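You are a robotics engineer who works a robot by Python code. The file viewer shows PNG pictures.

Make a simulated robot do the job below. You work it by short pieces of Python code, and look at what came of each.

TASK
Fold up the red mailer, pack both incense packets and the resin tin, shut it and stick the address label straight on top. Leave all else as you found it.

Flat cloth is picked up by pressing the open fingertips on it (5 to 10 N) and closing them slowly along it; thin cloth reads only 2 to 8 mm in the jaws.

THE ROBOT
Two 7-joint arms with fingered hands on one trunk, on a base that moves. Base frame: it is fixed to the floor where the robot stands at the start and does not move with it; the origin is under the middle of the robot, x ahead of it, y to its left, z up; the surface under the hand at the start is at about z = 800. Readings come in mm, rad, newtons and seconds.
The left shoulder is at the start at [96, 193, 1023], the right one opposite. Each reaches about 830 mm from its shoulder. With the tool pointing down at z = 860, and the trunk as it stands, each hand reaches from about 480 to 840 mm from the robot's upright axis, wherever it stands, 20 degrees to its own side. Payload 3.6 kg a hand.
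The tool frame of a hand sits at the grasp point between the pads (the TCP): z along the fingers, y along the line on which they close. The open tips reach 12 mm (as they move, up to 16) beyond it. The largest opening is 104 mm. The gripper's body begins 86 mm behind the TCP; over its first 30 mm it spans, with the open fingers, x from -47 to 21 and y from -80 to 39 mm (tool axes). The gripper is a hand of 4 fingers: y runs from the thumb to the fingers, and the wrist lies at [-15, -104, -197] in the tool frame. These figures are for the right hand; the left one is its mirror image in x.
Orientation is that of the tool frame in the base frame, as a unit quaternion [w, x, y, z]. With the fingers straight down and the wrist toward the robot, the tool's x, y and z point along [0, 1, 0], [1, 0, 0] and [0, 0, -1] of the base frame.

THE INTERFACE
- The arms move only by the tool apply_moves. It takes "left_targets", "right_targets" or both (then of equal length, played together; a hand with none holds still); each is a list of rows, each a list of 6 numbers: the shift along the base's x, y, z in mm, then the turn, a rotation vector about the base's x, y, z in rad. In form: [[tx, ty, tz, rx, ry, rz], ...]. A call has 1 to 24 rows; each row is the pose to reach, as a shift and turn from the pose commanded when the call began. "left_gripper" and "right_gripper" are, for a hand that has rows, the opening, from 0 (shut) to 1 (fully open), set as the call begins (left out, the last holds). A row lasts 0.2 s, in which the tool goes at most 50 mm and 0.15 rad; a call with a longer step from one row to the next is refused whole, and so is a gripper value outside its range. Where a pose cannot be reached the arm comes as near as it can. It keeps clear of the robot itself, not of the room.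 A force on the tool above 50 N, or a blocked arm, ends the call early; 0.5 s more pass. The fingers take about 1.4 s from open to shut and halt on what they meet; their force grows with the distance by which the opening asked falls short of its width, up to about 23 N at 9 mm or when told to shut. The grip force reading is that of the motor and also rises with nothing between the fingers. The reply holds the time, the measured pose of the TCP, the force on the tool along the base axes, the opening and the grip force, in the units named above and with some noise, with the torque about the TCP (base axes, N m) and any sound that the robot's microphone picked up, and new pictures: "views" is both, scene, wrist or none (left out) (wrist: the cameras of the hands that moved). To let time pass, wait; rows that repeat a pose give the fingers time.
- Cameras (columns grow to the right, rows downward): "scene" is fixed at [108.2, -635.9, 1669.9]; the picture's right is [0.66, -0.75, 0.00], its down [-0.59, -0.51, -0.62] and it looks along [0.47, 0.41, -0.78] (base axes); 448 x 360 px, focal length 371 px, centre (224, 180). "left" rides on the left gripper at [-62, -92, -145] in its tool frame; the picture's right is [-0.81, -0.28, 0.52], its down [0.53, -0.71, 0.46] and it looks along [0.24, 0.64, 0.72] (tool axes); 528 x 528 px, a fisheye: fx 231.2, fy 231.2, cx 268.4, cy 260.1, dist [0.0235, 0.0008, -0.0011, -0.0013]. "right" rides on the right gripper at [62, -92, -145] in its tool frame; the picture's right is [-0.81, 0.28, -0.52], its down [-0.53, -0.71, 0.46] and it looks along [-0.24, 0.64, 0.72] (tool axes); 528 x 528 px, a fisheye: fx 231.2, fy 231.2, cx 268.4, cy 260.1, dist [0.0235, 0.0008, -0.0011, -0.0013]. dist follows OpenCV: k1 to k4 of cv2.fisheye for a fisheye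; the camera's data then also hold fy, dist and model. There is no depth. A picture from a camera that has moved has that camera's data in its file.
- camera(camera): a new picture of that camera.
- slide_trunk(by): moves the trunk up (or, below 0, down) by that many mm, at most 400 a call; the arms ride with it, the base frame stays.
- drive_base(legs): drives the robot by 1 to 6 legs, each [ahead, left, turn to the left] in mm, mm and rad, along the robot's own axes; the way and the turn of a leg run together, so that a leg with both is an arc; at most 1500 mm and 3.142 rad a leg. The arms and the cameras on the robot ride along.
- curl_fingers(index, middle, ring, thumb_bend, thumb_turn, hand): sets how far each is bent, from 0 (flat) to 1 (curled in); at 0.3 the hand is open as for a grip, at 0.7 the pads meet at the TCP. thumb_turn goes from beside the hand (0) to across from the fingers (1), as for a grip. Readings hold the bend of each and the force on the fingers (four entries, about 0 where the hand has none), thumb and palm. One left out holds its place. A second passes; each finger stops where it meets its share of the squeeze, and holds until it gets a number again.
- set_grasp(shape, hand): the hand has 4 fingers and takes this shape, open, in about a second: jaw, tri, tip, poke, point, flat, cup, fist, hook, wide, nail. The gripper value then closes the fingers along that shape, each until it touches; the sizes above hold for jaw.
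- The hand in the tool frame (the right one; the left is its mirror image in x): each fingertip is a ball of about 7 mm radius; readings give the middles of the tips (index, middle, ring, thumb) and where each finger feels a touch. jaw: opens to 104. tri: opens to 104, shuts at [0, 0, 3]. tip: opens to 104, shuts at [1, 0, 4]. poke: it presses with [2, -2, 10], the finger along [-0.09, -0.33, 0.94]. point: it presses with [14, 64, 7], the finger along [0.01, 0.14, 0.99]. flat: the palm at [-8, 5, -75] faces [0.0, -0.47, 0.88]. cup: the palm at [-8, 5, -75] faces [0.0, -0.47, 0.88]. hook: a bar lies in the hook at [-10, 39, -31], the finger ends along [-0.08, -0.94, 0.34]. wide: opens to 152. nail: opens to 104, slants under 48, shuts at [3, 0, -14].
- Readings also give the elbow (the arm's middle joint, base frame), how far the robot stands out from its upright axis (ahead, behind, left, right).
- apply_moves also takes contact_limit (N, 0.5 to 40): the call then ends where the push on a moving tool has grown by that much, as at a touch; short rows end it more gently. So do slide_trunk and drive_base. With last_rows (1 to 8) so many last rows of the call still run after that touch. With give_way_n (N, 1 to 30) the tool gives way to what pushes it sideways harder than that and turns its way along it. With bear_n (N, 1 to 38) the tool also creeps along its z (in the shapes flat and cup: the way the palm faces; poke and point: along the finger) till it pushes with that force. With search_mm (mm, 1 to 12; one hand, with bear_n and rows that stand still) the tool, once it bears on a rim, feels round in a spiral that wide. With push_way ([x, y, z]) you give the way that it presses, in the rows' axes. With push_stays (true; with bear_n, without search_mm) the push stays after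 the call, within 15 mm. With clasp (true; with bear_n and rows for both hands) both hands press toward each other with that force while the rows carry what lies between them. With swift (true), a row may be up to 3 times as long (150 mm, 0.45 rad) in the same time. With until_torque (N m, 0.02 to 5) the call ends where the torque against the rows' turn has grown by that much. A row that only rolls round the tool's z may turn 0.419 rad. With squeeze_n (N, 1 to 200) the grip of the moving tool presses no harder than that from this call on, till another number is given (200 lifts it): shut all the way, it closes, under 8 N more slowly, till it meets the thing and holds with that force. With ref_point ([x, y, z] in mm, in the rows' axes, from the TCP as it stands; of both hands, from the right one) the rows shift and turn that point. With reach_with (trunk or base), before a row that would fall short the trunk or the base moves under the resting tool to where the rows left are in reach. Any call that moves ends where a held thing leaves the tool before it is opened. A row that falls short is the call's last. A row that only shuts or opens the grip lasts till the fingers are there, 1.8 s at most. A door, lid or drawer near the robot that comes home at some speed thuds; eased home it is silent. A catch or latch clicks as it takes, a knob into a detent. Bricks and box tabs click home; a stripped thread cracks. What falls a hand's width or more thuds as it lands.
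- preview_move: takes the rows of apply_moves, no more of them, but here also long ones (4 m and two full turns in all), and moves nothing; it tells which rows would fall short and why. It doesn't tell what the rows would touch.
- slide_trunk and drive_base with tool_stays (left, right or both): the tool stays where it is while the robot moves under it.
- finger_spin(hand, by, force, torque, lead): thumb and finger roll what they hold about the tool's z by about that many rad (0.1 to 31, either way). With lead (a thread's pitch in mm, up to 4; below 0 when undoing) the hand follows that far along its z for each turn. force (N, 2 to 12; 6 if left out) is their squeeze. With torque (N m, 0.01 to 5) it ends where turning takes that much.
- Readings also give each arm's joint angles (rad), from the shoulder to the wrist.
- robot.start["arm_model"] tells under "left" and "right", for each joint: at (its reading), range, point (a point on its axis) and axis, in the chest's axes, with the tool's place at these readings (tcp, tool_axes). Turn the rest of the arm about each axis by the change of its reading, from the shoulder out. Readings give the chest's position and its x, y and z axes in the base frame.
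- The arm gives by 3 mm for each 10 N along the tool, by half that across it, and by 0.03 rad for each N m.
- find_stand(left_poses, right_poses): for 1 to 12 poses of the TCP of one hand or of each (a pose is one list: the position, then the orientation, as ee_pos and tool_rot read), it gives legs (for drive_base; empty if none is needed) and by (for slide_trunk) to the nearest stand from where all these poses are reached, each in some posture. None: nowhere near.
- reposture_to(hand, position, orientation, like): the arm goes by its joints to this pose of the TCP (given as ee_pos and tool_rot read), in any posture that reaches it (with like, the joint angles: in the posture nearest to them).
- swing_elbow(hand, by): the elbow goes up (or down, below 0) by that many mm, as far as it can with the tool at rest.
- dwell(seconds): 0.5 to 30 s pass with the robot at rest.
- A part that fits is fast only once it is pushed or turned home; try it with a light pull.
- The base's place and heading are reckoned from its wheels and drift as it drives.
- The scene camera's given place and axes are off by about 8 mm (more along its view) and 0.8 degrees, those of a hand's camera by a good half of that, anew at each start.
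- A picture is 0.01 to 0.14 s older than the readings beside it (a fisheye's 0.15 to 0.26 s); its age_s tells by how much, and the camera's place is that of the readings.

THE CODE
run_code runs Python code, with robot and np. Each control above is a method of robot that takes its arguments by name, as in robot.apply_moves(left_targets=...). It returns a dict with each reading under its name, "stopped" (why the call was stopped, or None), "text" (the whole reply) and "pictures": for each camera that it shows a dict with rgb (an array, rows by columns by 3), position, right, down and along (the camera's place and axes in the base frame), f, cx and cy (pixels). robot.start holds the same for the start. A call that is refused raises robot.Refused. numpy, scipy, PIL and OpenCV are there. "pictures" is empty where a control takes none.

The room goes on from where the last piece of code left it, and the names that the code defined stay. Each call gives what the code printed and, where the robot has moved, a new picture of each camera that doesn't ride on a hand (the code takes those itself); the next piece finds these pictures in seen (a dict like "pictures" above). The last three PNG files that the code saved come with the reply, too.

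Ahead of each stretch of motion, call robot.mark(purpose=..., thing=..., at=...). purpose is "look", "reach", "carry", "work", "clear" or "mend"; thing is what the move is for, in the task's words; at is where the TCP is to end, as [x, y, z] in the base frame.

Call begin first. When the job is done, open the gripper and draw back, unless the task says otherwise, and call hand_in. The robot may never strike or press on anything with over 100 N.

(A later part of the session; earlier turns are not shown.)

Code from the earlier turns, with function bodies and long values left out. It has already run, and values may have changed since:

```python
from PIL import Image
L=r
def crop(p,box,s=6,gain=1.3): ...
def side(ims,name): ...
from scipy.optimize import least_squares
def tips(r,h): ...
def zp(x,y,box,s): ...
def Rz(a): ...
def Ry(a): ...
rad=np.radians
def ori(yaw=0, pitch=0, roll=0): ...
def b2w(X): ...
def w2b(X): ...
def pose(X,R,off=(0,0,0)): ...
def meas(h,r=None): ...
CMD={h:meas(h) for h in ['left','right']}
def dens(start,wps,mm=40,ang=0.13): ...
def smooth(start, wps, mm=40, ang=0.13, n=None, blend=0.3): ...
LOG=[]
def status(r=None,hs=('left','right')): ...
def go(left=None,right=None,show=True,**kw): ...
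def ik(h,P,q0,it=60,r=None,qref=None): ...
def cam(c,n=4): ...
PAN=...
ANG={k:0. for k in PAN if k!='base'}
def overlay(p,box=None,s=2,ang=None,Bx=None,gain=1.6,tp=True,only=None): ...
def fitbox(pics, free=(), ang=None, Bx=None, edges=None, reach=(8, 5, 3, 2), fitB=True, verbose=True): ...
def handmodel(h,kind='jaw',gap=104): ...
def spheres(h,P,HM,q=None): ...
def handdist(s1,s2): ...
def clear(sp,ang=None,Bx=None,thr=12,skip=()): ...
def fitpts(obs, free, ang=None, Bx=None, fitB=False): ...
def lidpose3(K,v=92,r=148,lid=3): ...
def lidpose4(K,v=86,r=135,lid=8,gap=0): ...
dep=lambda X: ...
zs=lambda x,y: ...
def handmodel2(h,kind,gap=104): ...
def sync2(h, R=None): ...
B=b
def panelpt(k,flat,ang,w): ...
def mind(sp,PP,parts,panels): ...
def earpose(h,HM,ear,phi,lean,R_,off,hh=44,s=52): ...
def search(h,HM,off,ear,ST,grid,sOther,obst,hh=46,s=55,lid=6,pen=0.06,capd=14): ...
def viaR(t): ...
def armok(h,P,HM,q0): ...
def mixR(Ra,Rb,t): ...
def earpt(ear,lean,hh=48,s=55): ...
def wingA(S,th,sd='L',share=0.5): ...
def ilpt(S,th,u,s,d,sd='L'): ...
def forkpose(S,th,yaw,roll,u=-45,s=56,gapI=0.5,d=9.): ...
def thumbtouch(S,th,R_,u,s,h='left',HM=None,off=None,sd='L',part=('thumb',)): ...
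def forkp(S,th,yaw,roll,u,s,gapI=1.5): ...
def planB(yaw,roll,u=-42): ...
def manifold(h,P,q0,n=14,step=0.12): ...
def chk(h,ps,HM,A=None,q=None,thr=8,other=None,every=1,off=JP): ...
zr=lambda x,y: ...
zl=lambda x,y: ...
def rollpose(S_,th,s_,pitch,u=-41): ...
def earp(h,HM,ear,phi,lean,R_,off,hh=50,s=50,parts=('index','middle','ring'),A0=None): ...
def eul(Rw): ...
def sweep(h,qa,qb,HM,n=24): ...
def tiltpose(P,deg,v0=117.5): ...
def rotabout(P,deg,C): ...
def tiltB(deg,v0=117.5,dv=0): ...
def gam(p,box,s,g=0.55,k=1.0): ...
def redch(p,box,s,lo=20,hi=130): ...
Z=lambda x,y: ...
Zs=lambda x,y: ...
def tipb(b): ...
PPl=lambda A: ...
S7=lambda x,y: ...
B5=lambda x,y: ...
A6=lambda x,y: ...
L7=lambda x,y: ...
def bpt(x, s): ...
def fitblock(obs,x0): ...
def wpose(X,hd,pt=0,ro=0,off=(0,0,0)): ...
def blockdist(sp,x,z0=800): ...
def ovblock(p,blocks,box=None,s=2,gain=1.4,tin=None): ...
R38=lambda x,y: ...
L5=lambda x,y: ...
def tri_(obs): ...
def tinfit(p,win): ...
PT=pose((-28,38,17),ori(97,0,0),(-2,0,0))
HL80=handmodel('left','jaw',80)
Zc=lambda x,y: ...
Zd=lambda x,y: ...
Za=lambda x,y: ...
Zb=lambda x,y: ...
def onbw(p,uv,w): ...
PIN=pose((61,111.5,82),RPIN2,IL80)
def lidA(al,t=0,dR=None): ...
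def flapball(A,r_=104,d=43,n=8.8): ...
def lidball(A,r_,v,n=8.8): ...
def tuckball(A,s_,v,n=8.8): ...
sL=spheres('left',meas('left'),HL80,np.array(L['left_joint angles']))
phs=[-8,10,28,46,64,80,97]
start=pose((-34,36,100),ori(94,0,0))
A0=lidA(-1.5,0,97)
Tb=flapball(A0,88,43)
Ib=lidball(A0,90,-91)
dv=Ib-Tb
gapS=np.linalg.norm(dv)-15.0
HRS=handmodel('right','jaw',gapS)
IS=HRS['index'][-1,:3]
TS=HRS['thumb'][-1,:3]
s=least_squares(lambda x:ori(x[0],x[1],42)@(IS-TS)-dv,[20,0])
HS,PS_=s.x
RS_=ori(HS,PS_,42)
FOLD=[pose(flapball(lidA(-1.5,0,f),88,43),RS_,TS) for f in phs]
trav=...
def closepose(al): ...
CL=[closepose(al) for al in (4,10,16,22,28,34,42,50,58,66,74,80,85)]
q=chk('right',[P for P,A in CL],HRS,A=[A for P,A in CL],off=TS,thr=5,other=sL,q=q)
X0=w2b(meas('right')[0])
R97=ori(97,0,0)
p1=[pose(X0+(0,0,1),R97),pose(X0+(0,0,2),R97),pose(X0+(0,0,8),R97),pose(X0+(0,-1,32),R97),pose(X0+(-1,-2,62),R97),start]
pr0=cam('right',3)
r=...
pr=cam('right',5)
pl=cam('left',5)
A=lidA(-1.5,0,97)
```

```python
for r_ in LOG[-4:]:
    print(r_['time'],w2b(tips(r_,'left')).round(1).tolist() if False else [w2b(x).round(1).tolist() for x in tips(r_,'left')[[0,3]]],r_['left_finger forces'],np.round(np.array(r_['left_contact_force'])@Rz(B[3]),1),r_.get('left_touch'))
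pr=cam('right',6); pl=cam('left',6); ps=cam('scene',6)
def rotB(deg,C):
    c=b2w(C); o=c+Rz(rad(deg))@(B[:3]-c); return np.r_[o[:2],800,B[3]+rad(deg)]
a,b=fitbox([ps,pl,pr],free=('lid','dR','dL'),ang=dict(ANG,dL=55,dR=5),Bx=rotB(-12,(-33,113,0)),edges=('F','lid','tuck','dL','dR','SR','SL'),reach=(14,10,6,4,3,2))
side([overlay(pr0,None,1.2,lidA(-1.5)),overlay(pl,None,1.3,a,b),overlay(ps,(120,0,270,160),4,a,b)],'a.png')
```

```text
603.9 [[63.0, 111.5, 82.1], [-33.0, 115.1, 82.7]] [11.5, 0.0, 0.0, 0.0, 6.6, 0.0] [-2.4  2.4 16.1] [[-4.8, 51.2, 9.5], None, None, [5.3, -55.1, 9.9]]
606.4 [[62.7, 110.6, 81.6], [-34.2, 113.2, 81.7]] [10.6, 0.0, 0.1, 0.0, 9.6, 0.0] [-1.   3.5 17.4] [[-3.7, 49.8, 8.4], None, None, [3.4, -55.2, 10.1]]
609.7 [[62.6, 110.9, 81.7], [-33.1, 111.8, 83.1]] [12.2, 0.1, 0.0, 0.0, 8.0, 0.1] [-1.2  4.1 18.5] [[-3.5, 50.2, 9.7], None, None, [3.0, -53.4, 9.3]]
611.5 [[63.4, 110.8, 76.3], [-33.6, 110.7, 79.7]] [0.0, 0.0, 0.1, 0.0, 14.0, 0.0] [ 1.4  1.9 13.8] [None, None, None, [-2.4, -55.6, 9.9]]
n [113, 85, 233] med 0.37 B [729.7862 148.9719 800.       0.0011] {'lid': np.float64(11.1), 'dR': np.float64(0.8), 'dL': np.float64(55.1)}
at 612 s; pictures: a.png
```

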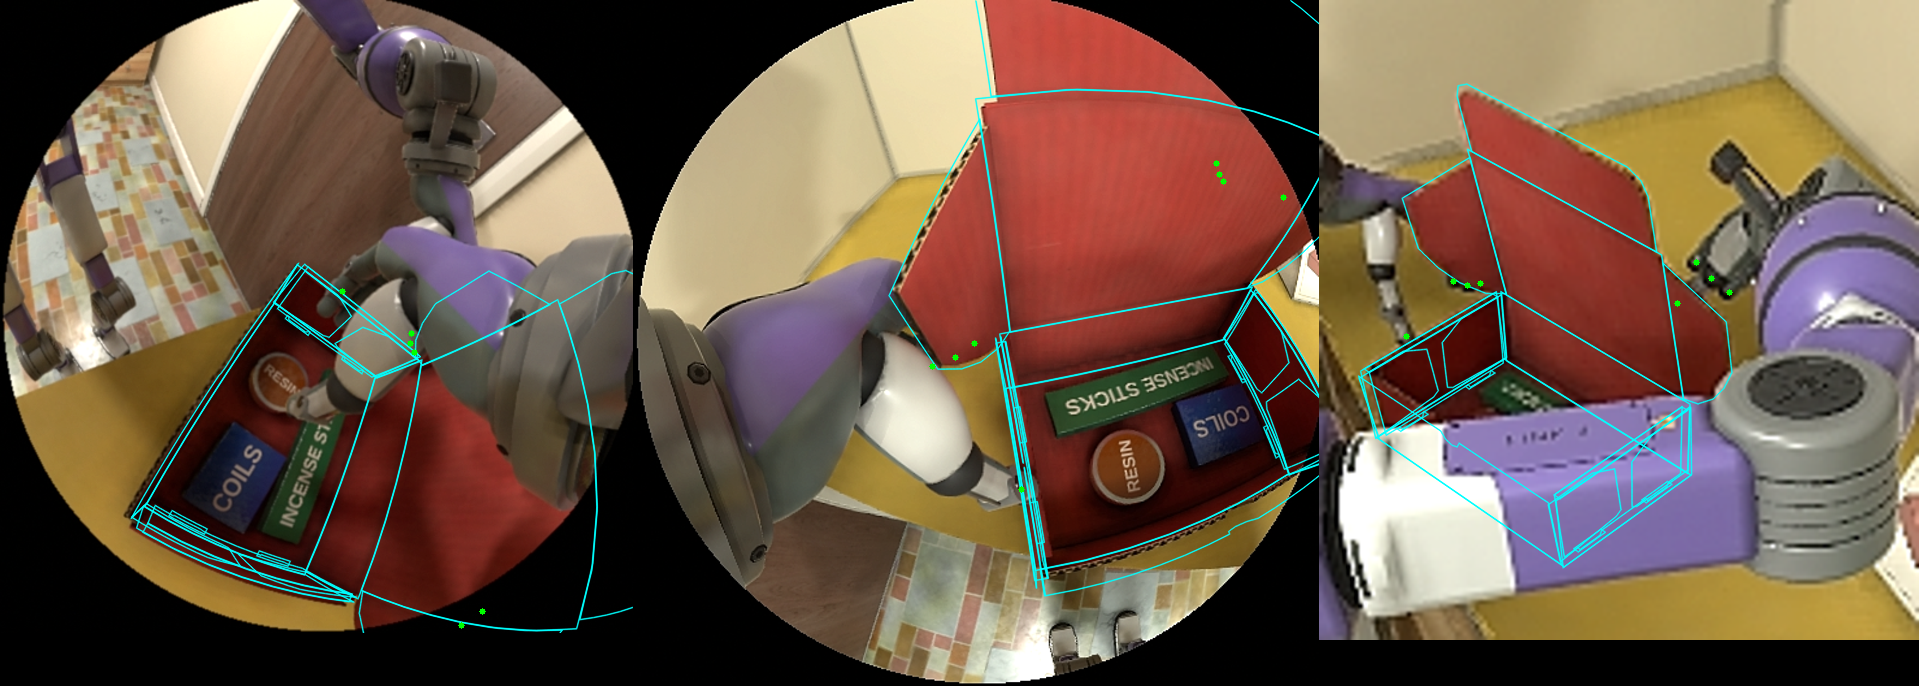

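```python
B[:]=b; ANG.update(lid=a['lid'],dL=55,dR=0)
Lp=lambda x,y:((x-633)/1.3-0.5,y/1.3-0.5)
print('F top pts',onbw(pl,Lp(1040,578),72),onbw(pl,Lp(1150,550),72),onbw(pl,Lp(1280,485),72))
sync2('left',PIN[1]); m=meas('left'); X0=w2b(m[0]); Rl=Rz(-B[3])@PIN[1]; print(X0.round(1),eul(PIN[1]),[w2b(x).round(0).tolist() for x in tips(L,'left')],[w2b(x).round(0).tolist() for x in tips(L,'right')])
sR=spheres('right',meas('right'),HRS,np.array(L['right_joint angles']))
HL44=handmodel('left','jaw',44)
RF=ori(0,-8,0)
wl=[pose(X0+(0,0,3),Rl),pose(X0+(0,6,10),Rl),pose(X0+(-2,28,16),Rl),pose(X0+(-15,48,22),Rl),pose((-45,165,112),ori(2,-8,-14)),pose((-72,100,118),ori(0,-12,-5)),pose((-77,-5,112),RF),pose((-77,-25,85),RF),pose((-77,-25,44),RF)]
pathL=dens(CMD['left'],wl,mm=38)
chk('left',pathL,HL44,other=sR,thr=8)
```

```text
F top pts [-71.  113.7  72. ] [-71.1  58.   72. ] [-69.9 -35.5  72. ]
left cmd-meas [-1.5 -0.1 -6.9] fit 1.6
[ 23.5 128.6  79.8] [ 11.  -1. -22.] [[71.0, 130.0, 76.0], [67.0, 145.0, 70.0], [65.0, 162.0, 66.0], [-25.0, 116.0, 80.0]] [[130.0, -73.0, 161.0], [134.0, -85.0, 150.0], [140.0, -99.0, 140.0], [79.0, -100.0, 162.0]]
  0 [ 24. 127.  80.] e 0 [ 1.1  1.2 -0.8  2.3  0.7 -1.2  1.4] h59 w112 index-SL:4 index-PL:4 index-dL:-2 thumb-SL:0 thumb-PL:0 thumb-IL:6 palm-dL:3 213
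  1 [ 24. 133.  87.] e 0 [ 1.2  1.2 -0.8  2.3  0.7 -1.2  1.4] h59 w109 index-dL:0 216
  2 [ 22. 155.  93.] e 0 [ 1.1  1.3 -0.7  2.3  0.8 -1.1  1.4] h68 w103  235
  3 [  9. 175.  99.] e 0 [ 1.1  1.4 -0.7  2.3  0.9 -1.   1.4] h90 w99  256
  4 [ -9. 172. 102.] e 0 [ 1.1  1.4 -0.7  2.4  0.9 -1.1  1.3] h91 w99  257
  5 [-27. 168. 106.] e 0 [ 1.2  1.4 -0.7  2.4  1.  -1.1  1.3] h90 w98  259
  6 [-45. 164. 109.] e 0 [ 1.2  1.4 -0.7  2.4  1.1 -1.2  1.2] h88 w98  261
  7 [-59. 132. 112.] e 0 [ 1.3  1.2 -0.7  2.5  1.  -1.5  1.2] h53 w105  236
  8 [-73. 100. 115.] e 0 [ 1.4  1.  -0.8  2.5  1.  -1.8  1.3] h59 w124  209
  9 [-74.  65. 113.] e 0 [ 1.4  0.8 -0.9  2.5  0.9 -1.9  1.4] h84 w149  179
  10 [-76.  30. 111.] e 0 [ 1.5  0.6 -1.   2.5  0.9 -2.   1.5] h113 w176  152
  11 [-77.  -5. 109.] e 0 [ 1.7  0.5 -1.2  2.4  0.9 -2.   1.6] h132 w196  130
  12 [-77. -25.  82.] e 0 [ 1.6  0.5 -1.3  2.4  0.8 -2.   1.7] h147 w211  117
  13 [-77. -25.  62.] e 0 [ 1.6  0.5 -1.4  2.3  0.7 -1.9  1.6] h146 w210  119
  14 [-77. -25.  41.] e 0 [ 1.6  0.5 -1.4  2.3  0.6 -1.9  1.6] h145 w209  123
at 612 s; pictures: scene
```

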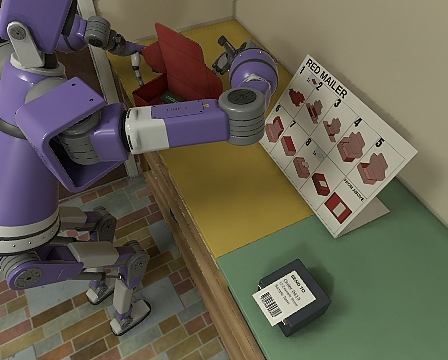

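```python
import time, inspect
print(B, ANG)
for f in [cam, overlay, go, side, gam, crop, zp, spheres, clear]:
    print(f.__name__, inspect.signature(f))
print(PAN)
pS=cam('scene',4); pL=cam('left',4); pR=cam('right',4)
for k,p in [('S',pS),('L',pL),('R',pR)]:
    print(k, p['rgb'].shape, w2b(p['position']).round(0))
Image.fromarray(pL['rgb'].astype(np.uint8)).resize((1056,1056),Image.LANCZOS).save('l.png')
Image.fromarray(pR['rgb'].astype(np.uint8)).resize((1056,1056),Image.LANCZOS).save('r.png')
Image.fromarray(pS['rgb'].astype(np.uint8)).resize((1344,1080),Image.LANCZOS).save('s.png')
```

```text
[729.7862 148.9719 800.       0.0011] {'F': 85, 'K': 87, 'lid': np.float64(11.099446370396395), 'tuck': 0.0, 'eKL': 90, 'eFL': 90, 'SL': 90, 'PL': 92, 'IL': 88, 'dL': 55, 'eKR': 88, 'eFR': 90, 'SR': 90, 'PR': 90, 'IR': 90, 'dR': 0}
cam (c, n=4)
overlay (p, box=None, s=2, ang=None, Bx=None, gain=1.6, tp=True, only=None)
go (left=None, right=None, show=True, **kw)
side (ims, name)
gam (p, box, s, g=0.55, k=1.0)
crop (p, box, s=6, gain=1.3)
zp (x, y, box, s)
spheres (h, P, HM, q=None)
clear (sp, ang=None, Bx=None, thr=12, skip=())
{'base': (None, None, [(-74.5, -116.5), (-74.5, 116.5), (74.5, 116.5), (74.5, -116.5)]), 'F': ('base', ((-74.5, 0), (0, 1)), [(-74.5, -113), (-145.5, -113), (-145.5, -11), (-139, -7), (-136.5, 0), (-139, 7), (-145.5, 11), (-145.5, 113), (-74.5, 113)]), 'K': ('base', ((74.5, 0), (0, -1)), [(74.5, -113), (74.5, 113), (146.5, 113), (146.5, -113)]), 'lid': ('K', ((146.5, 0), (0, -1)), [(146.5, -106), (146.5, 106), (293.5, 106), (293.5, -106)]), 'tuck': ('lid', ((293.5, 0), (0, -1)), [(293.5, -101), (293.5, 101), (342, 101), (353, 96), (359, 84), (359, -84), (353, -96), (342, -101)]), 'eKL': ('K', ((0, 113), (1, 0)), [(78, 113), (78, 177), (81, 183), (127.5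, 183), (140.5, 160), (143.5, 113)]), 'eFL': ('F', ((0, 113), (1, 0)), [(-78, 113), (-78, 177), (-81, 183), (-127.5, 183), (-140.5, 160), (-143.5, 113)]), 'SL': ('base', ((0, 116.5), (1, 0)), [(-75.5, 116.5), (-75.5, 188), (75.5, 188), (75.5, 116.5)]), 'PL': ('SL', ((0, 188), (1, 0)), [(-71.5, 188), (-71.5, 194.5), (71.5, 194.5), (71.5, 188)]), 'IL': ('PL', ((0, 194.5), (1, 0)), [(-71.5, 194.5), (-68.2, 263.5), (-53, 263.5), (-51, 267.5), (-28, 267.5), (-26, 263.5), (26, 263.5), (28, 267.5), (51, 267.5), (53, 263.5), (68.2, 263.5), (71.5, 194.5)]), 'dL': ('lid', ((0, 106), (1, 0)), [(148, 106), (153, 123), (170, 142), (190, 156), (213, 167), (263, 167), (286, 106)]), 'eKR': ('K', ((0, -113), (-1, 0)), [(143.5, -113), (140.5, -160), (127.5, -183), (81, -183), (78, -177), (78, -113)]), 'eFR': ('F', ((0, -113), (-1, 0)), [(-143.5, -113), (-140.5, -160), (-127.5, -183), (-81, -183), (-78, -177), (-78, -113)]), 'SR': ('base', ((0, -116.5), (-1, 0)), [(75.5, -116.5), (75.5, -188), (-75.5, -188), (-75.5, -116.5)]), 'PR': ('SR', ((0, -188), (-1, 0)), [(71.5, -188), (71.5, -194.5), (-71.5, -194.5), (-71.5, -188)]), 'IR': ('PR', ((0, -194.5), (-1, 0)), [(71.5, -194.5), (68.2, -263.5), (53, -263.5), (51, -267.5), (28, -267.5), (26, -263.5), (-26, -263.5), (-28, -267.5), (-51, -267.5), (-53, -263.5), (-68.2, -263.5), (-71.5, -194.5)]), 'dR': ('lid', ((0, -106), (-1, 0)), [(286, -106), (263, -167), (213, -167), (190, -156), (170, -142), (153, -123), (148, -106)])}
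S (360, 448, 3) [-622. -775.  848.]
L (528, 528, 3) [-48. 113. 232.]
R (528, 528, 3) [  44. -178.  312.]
at 612 s; pictures: l.png, r.png, s.png
```

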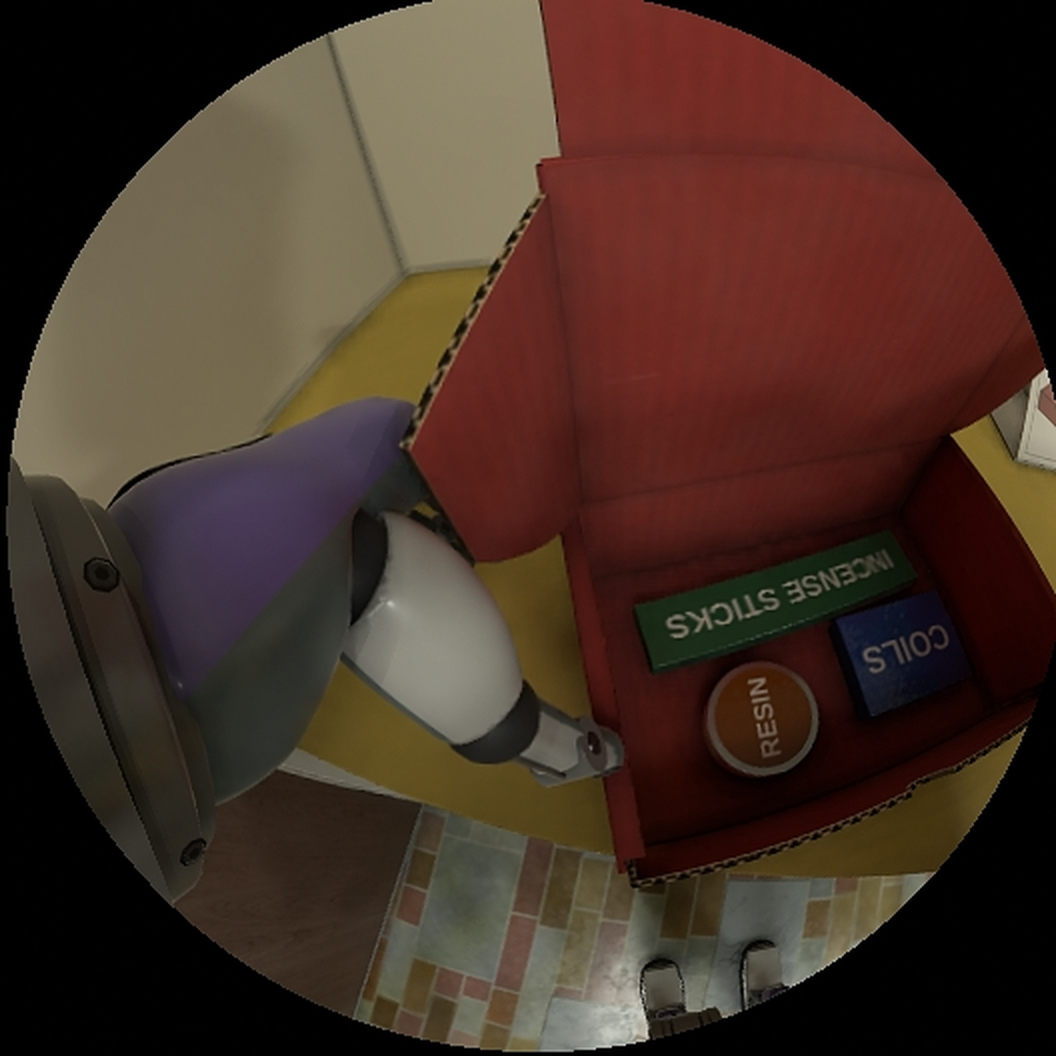

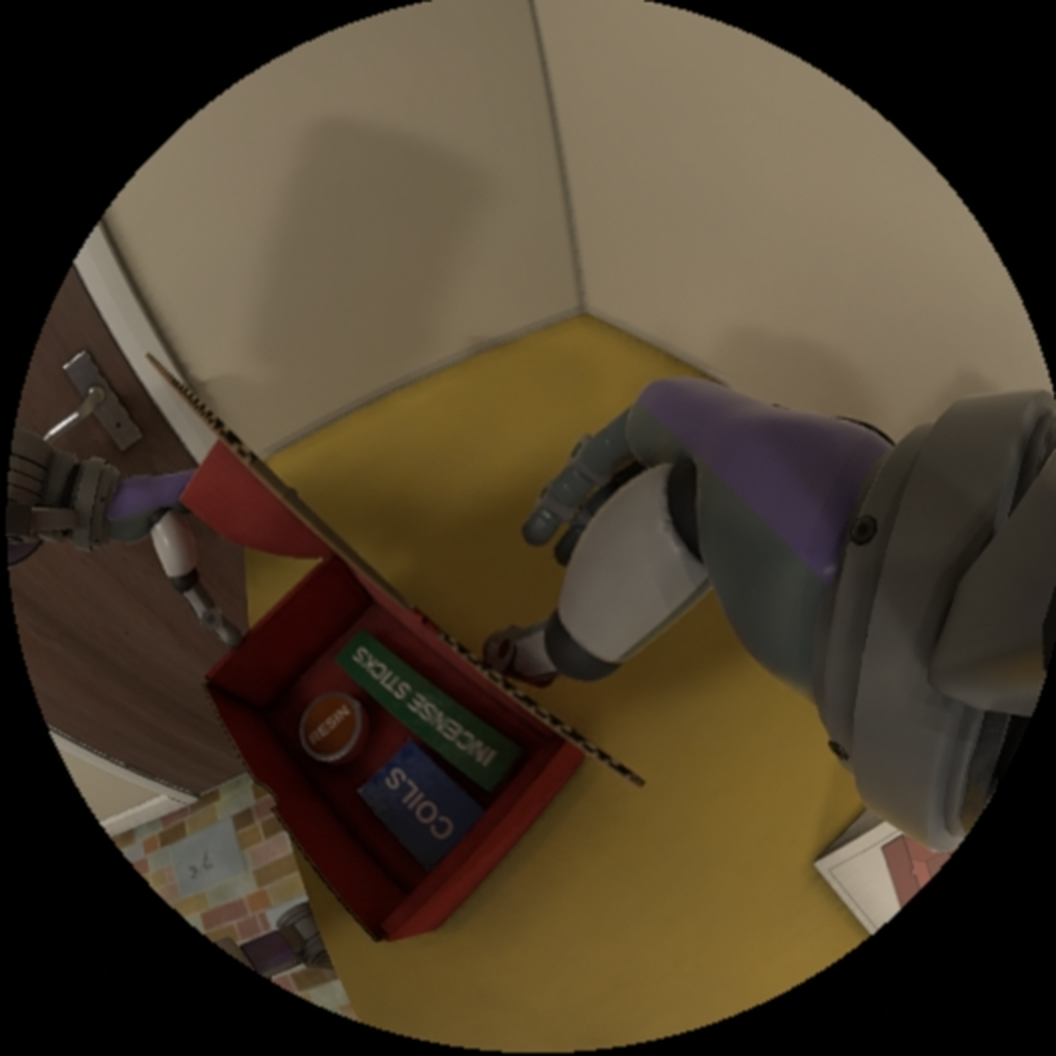

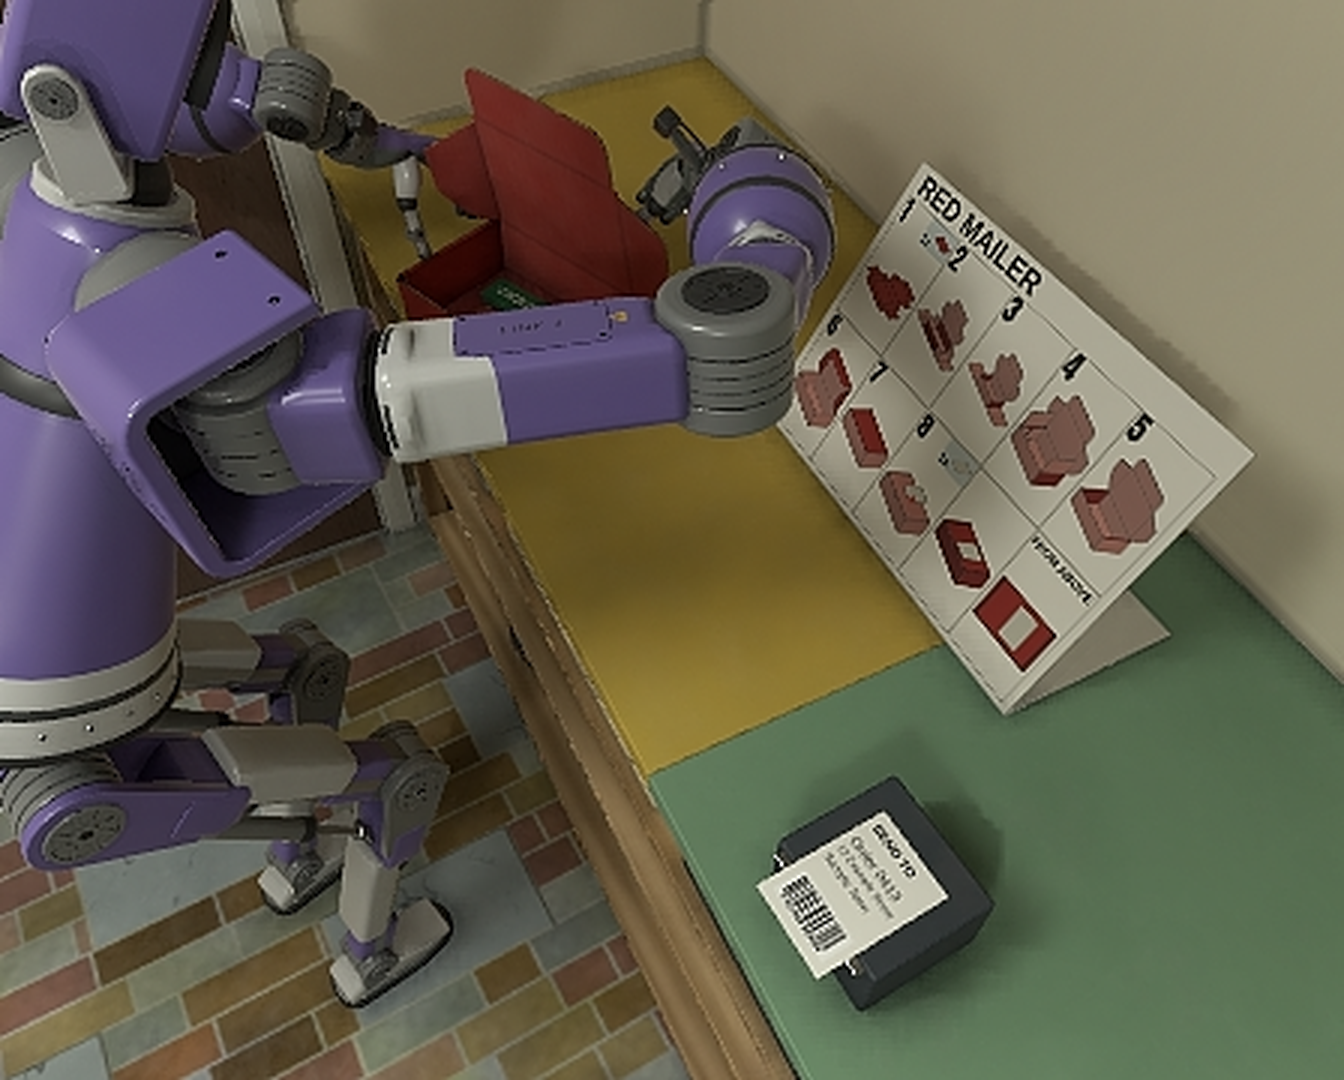

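```python
o1=overlay(pL,(180,0,528,470),2); o2=overlay(pR,(60,150,360,480),3)
side([o1,o2],'o.png')
print(L['left_fingertips'],L['right_fingertips'])
```

```text
[[-5.5, 47.0, 4.0], [10.8, 46.5, 4.4], [27.6, 47.5, 0.9], [-2.8, -50.0, 3.5]] [[6.0, 28.3, 4.2], [-10.8, 27.9, 4.1], [-28.6, 28.3, 0.7], [1.3, -28.9, 3.1]]
at 612 s; pictures: o.png
```

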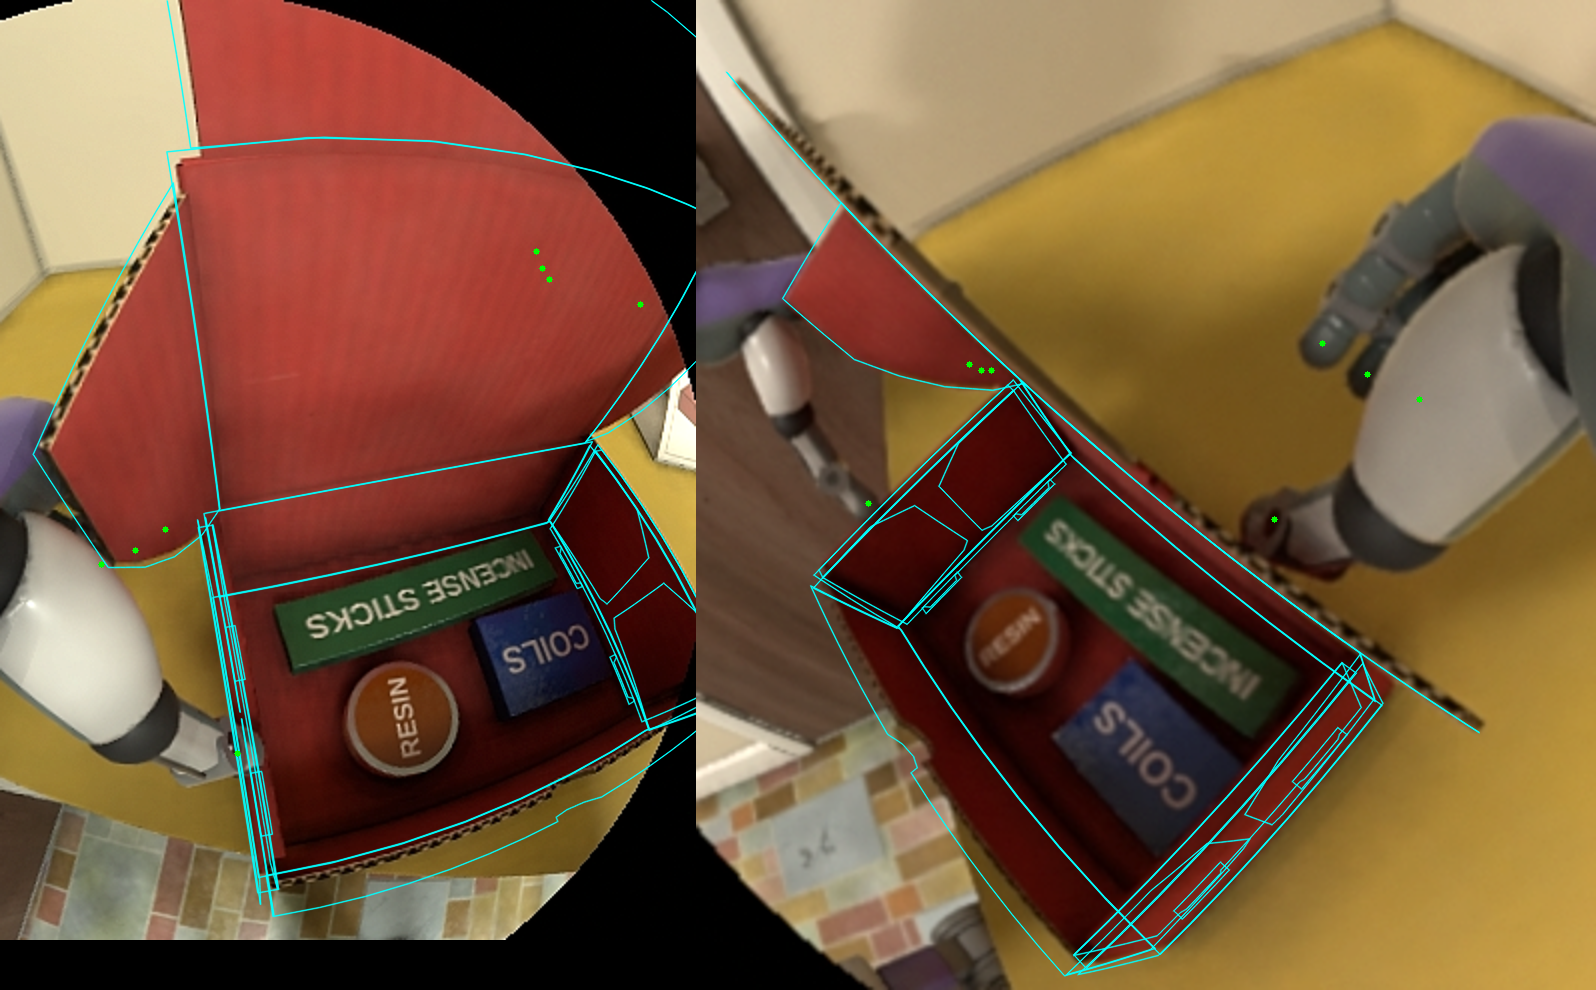

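```python
h=lambda x,y:np.array([x/2-0.25,y/2-0.25])
obs=[(pL,'F',(-145.5,113),h(634,885)),(pL,'lid',(293.5,106),h(540,160)),(pL,'dL',(263,167),h(405,447)),(pL,'K',(146.5,106),h(580,503)),
(pL,'K',(146.5,-109),h(948,437)),(pL,'base',(73,-109),h(903,513)),(pL,'base',(-73,109),h(647,845)),
(pR,'F',(-145.5,113),h(207,683)),(pR,'F',(-145.5,-113),h(380,938)),(pR,'dL',(263,167),h(181,496)),(pR,'F',(-136.5,0),h(273,795)),(pR,'dL',(286,106),h(219,443)),
(pR,'base',(-73,109),h(268,713)),(pR,'base',(-75,-117),h(437,930))]
a,b=fitpts(obs,['F','K','lid','dL'],fitB=True)
o1=overlay(pL,(180,0,528,470),2,ang=a,Bx=b); o2=overlay(pR,(60,150,360,480),3,ang=a,Bx=b)
side([o1,o2],'o.png')
```

```text
{'F': 85.6, 'K': 91.7, 'lid': 8.3, 'dL': 53.0} [739.614 146.01  800.     -0.004] [ 0.7 -1.1  0.9 -4.3 -1.   1.7  2.1 -1.5 -0.4 -0.4 -1.6 -0.  -5.5  1.7 -0.8 -0.2 -0.2  2.2  0.3  1.2  1.4  0.8 -0.6 -3.5 -0.2  1.   2.   0.1]
at 612 s; pictures: o.png
```

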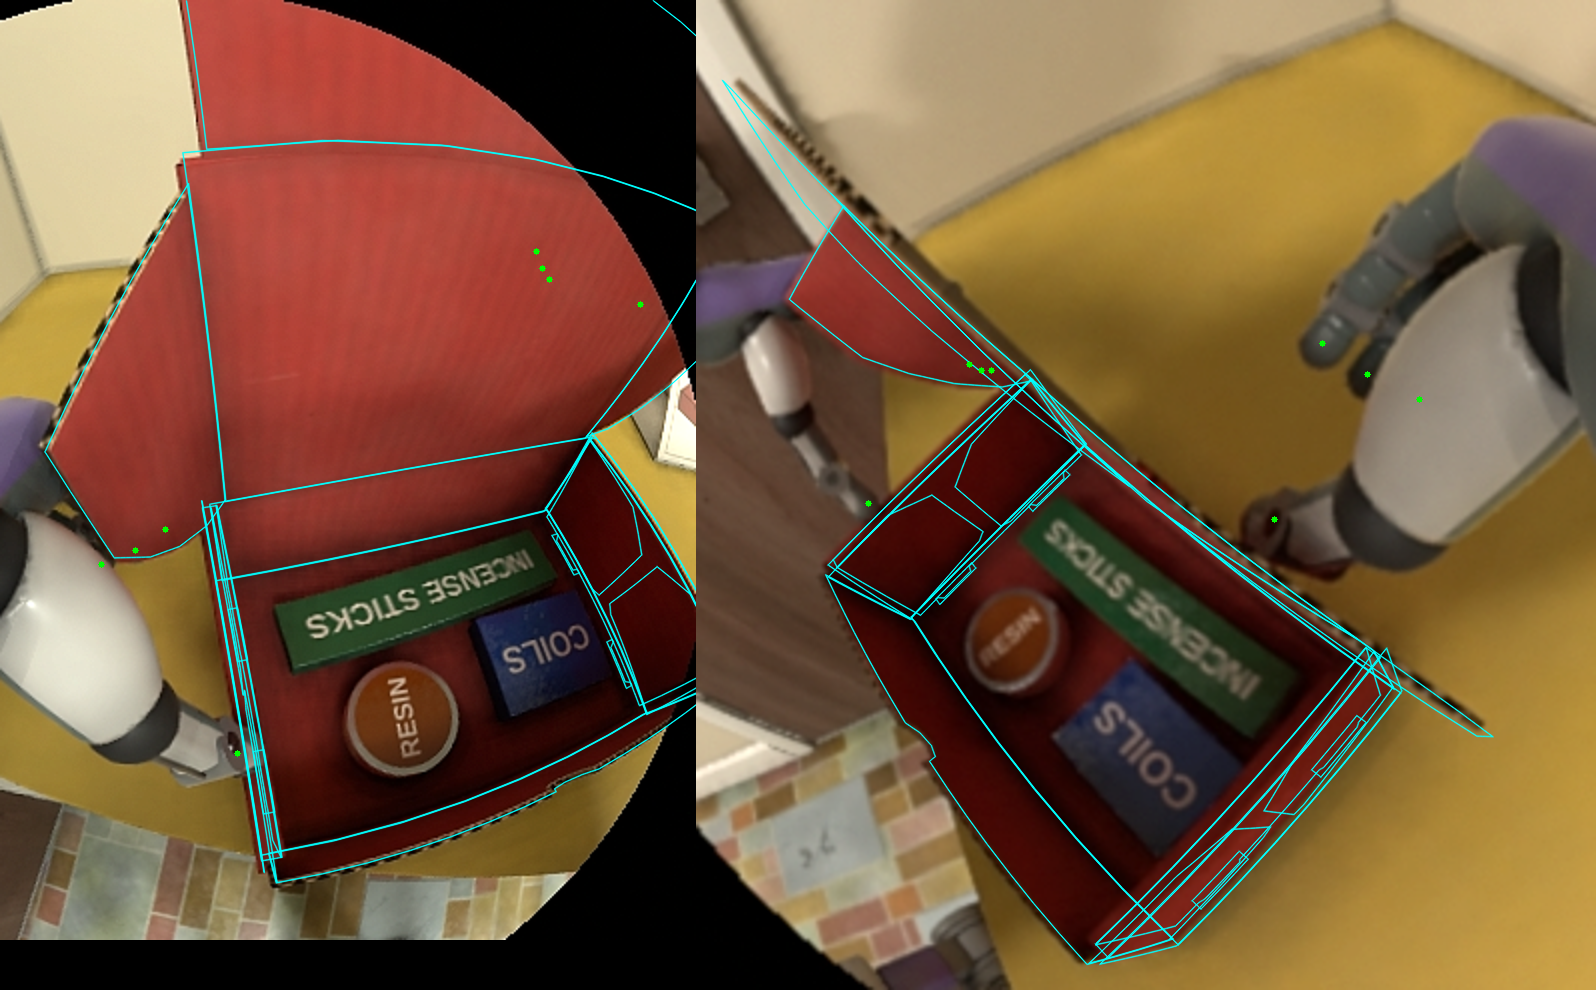

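```python
print('old path'); 
for P in pathL: print(w2b(P[0]).round(0), np.round(eul(P[1]),0) if callable(eul) else '')
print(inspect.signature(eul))
Bold=B.copy()
B[:]=[738.3,146.8,800,-0.003]
ANG.update(K=89,F=86,lid=9,dL=53)
print(tips('left').round(0) if hasattr(tips('left'),'round') else tips('left')); print(tips('right'))
print(L.keys())
```

```text
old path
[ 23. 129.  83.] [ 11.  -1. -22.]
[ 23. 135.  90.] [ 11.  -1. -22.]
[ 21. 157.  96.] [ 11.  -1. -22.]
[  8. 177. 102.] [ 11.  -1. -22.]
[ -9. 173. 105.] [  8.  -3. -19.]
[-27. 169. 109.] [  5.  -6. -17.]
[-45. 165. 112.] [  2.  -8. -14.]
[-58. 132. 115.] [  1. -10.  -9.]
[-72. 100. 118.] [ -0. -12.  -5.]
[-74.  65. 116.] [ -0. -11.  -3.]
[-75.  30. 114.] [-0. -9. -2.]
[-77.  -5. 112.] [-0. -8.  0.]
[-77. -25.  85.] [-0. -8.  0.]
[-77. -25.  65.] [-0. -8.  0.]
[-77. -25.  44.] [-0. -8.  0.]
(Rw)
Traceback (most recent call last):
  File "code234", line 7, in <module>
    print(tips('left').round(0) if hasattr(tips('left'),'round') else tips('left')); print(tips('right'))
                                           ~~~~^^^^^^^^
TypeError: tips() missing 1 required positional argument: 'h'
at 612 s; pictures: none, as the robot has not moved
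```

```python
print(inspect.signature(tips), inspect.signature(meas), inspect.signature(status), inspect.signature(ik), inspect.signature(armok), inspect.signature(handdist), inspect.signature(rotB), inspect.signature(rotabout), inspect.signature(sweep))
for h_ in ['left','right']:
    print(h_, w2b(meas(h_)[0]).round(1), eul(meas(h_)[1]), 'cmd', w2b(CMD[h_][0]).round(1), eul(CMD[h_][1]), np.round(L[h_+'_joint angles'],2))
    print(np.array([w2b(meas(h_)[0]+meas(h_)[1]@np.array(t)) for t in L[h_+'_fingertips']]).round(1))
RF=ori(0,-8,0)
pathL2=pathL[:8]+[pose((-76,95,118),ori(0,-12,-5)),pose((-78,58,116),ori(0,-11,-3)),pose((-78,22,114),ori(0,-9,-2)),pose((-78,-10,108),RF),pose((-78,-25,85),RF),pose((-78,-25,63),RF),pose((-77.5,-25,44),RF)]
HMs=[HL80]*3+[handmodel('left','jaw',g) for g in (70,60,50)]+[HL44]*9
spR=spheres('right',meas('right'),HRS,np.array(L['right_joint angles']))
qL=chk('left',pathL2,HMs,other=spR,thr=10)
print(IS,TS,eul(Rz(B[3])@RS_))
```

```text
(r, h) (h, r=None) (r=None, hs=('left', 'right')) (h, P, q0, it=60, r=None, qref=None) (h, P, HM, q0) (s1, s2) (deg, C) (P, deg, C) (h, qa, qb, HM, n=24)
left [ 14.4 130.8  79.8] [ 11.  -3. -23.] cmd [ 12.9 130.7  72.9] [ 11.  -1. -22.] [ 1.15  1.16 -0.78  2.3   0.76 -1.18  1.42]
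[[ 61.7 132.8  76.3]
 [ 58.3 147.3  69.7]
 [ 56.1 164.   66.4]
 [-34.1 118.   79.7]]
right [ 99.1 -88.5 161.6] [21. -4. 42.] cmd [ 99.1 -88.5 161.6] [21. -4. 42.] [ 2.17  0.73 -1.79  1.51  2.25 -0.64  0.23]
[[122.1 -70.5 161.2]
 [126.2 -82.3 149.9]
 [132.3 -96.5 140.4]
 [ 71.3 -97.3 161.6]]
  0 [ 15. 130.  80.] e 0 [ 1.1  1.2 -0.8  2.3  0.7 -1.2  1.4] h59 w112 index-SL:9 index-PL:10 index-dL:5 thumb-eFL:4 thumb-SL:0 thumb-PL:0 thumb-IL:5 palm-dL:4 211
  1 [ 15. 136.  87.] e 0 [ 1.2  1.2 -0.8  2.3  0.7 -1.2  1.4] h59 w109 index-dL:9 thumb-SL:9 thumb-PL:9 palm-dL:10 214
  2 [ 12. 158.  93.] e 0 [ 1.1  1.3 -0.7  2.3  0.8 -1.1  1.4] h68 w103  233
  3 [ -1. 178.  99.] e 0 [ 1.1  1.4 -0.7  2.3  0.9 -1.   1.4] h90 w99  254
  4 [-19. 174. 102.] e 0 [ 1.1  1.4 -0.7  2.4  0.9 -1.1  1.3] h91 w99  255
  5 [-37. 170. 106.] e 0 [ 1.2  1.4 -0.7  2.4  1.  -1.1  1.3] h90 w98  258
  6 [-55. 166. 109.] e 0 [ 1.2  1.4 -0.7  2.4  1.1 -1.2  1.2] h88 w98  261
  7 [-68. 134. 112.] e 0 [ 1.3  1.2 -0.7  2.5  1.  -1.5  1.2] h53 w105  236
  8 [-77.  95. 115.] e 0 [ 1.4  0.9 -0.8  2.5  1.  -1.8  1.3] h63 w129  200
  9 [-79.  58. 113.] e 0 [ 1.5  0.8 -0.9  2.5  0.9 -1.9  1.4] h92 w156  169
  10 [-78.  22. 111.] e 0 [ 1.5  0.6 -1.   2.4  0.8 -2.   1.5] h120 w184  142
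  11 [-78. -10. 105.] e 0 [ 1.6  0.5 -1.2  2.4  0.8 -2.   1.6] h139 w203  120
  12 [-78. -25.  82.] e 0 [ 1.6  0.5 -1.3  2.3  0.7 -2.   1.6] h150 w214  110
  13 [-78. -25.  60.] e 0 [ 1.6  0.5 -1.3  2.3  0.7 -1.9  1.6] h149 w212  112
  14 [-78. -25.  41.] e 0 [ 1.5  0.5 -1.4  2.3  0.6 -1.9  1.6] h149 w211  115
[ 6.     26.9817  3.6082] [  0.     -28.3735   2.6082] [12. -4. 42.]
at 612 s; pictures: none, as the robot has not moved
```

```python
robot.mark(purpose='reach',thing='front wall of the red mailer',at=b2w((-77.5,-25,44)).tolist())
r=go(left=pathL2[:3],show=False); print(r['stopped'])
if r['stopped'] is None:
    r=go(left=pathL2[3:13],left_gripper=0.42,views='wrist')
pL=cam('left',3); pR=cam('right',3)
o1=overlay(pL,(100,100,528,528),2); o2=overlay(pR,(0,150,360,520),2.5)
side([o1,o2],'o.png')
```

```text
None
t=615.1 stopped=None
 left: box=[-79.3 -25.2  85. ] err=[-1.3 -0.2  0. ] rerr=0.021 F=[-0.1 -0.8  0.6] T=[0.02, 0.0, 0.03] gap=43.1 ff=[0.0, 0.1, 0.0, 0.1, 0.0, 0.0]
   tips=[[-50.9, -31.0, 76.4], [-51.4, -15.0, 76.5], [-50.7, 2.2, 79.4], [-108.9, -25.0, 86.5]] q=[1.84, 0.51, -1.48, 2.33, 0.9, -1.81, 1.76] elb=[-101.  272.  264.]
 right: box=[ 99.6 -88.9 161.5] err=[ 0.5 -0.4 -0.1] rerr=0.000 F=[ 0.  -0.5  0. ] T=[0.02, -0.03, 0.03] gap=41.5 ff=[0.0, 0.0, 0.0, 0.0, 0.4, 0.0]
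   tips=[[122.6, -70.9, 161.1], [126.7, -82.7, 149.8], [132.8, -96.9, 140.3], [73.0, -97.9, 161.2]] q=[2.17, 0.73, -1.79, 1.51, 2.25, -0.65, 0.23] elb=[-167. -421.  348.]
at 615 s; pictures: scene, o.png
```

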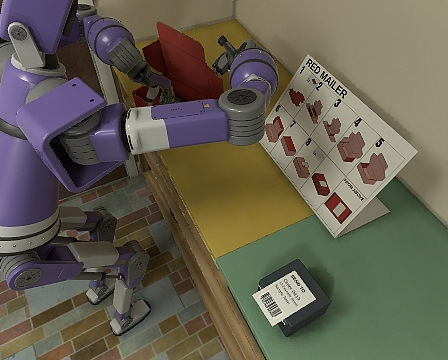

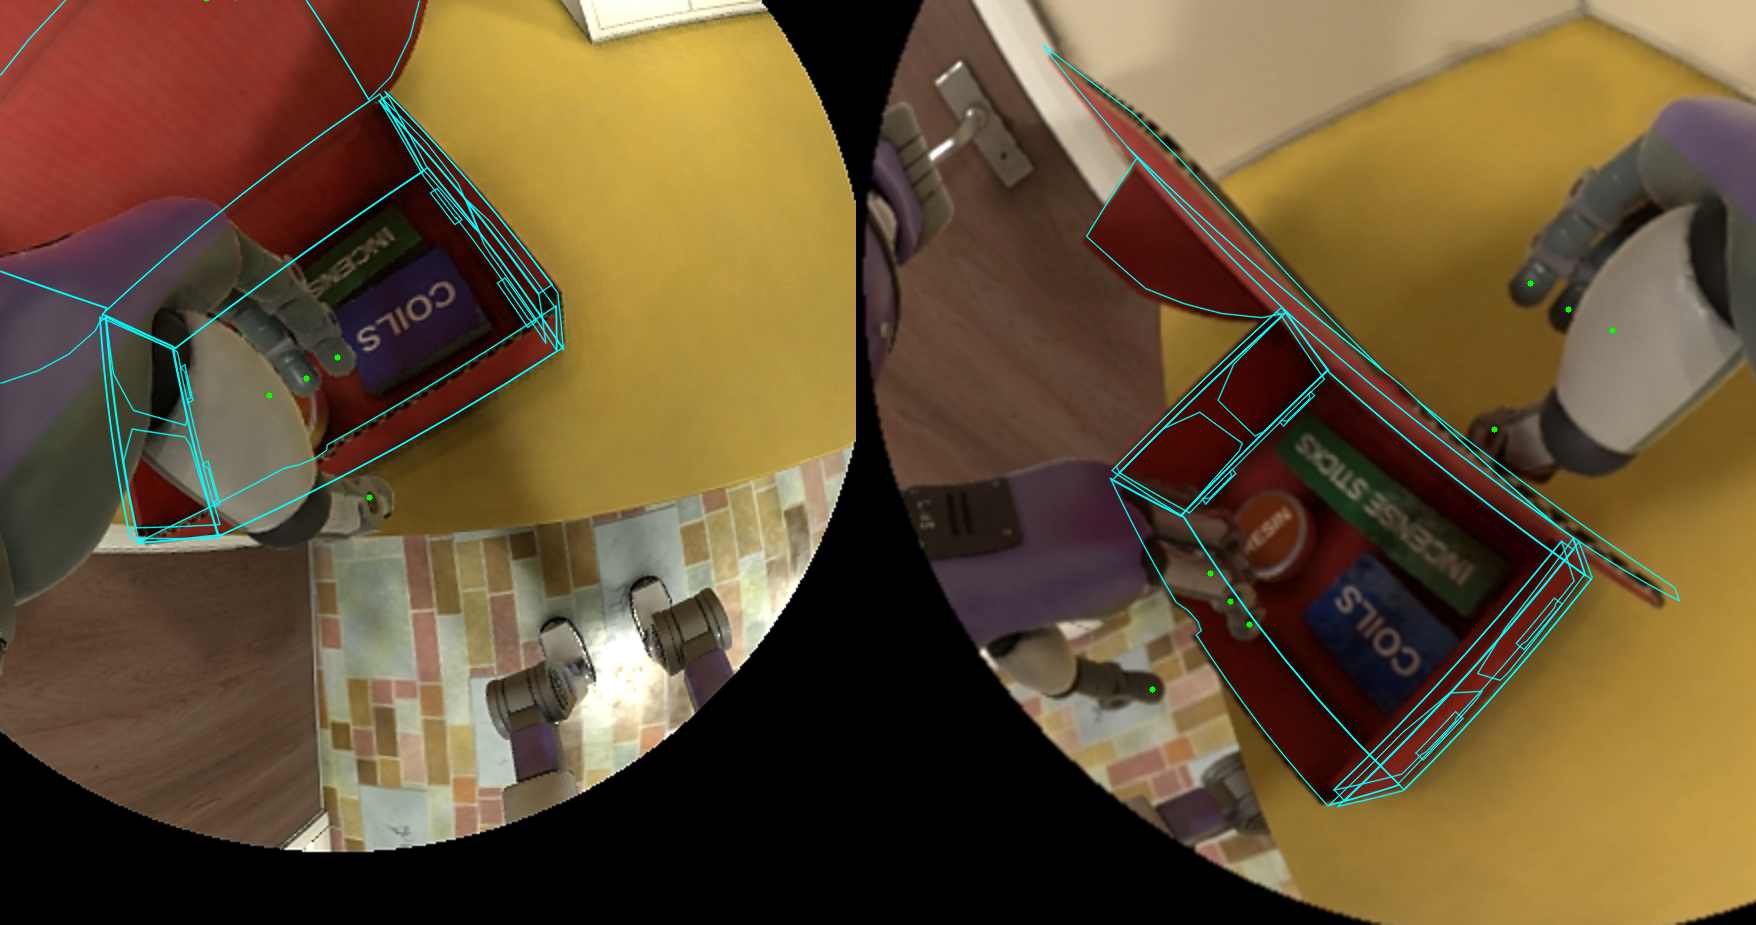

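```python
PF=pose((-77.5,-25,46),RF)
r=go(left=[pose((-77.5,-25,62),RF),PF],show=False); print(r['stopped'])
robot.mark(purpose='work',thing='hold the red mailer by its front wall',at=PF[0].tolist())
r=go(left=[PF],left_gripper=0.0)
r=go(left=[PF]*3,bear_n=10,push_stays=True)
pR=cam('right',3)
overlay(pR,(0,150,360,520),2.5).save('o.png')
```

```text
None
t=618.3 stopped=None
 left: box=[-79.1 -23.4  45.5] err=[-1.6  1.6 -0.5] rerr=0.022 F=[-0.6  0.3 -0.2] T=[-0.01, -0.1, -0.05] gap=0.0 ff=[5.2, 3.0, 0.8, 0.1, 9.0, 0.0]
   tips=[[-73.9, -29.4, 40.6], [-73.7, -12.5, 40.6], [-72.7, 4.7, 44.4], [-86.8, -22.8, 44.1]] q=[1.76, 0.53, -1.55, 2.3, 0.77, -1.75, 1.75] elb=[-105.  282.  242.]
 right: box=[ 99.6 -89.  161.3] err=[ 0.5 -0.5 -0.3] rerr=0.000 F=[-0.1 -0.5  0.9] T=[0.03, 0.03, 0.01] gap=41.6 ff=[0.1, 0.0, 0.1, 0.1, 0.0, 0.1]
   tips=[[122.6, -71.0, 160.9], [126.7, -82.8, 149.6], [132.8, -97.0, 140.1], [73.0, -98.0, 161.0]] q=[2.17, 0.73, -1.79, 1.51, 2.25, -0.65, 0.23] elb=[-167. -422.  350.]
 | left_mean force: [0.35, 0.12, 0.3]
 | left_touch: [[-6.3, 0.9, 4.9], [10.3, 1.5, 5.1], [27.6, 0.2, 1.0], [-0.2, -2.7, 0.9]]
 | right_mean force: [0.26, 0.1, 0.21]
t=619.1 stopped=None
 left: box=[-77.7 -24.7  44.1] err=[0. 0. 0.] rerr=0.000 F=[ 0.5  0.6 10.9] T=[0.03, -0.04, -0.05] gap=0.0 ff=[7.0, 4.8, 0.9, 0.0, 10.2, 0.0]
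   tips=[[-72.9, -30.5, 38.7], [-73.7, -14.1, 39.5], [-73.2, 3.7, 43.1], [-85.4, -24.1, 42.7]] q=[1.76, 0.53, -1.55, 2.3, 0.76, -1.75, 1.75] elb=[-108.  278.  240.]
 right: box=[ 99.2 -89.  161.5] err=[ 0.1 -0.5 -0.1] rerr=0.000 F=[0.6 0.3 0.6] T=[0.0, -0.02, 0.01] gap=41.6 ff=[0.1, 0.0, 0.0, 0.1, 0.1, 0.0]
   tips=[[122.2, -71.0, 161.1], [126.3, -82.8, 149.8], [132.4, -97.0, 140.3], [72.6, -98.0, 161.2]] q=[2.17, 0.73, -1.79, 1.51, 2.25, -0.65, 0.23] elb=[-167. -422.  350.]
 | left_mean force: [0.11, 0.9, 7.32]
 | left_still pressing with: 10
 | left_touch: [[-6.3, 0.8, 5.0], [11.0, 0.7, 4.2], [28.1, -0.3, 1.1], [0.2, -3.2, 2.6]]
 | right_mean force: [-0.11, 0.3, -0.27]
at 619 s; pictures: scene, o.png
```

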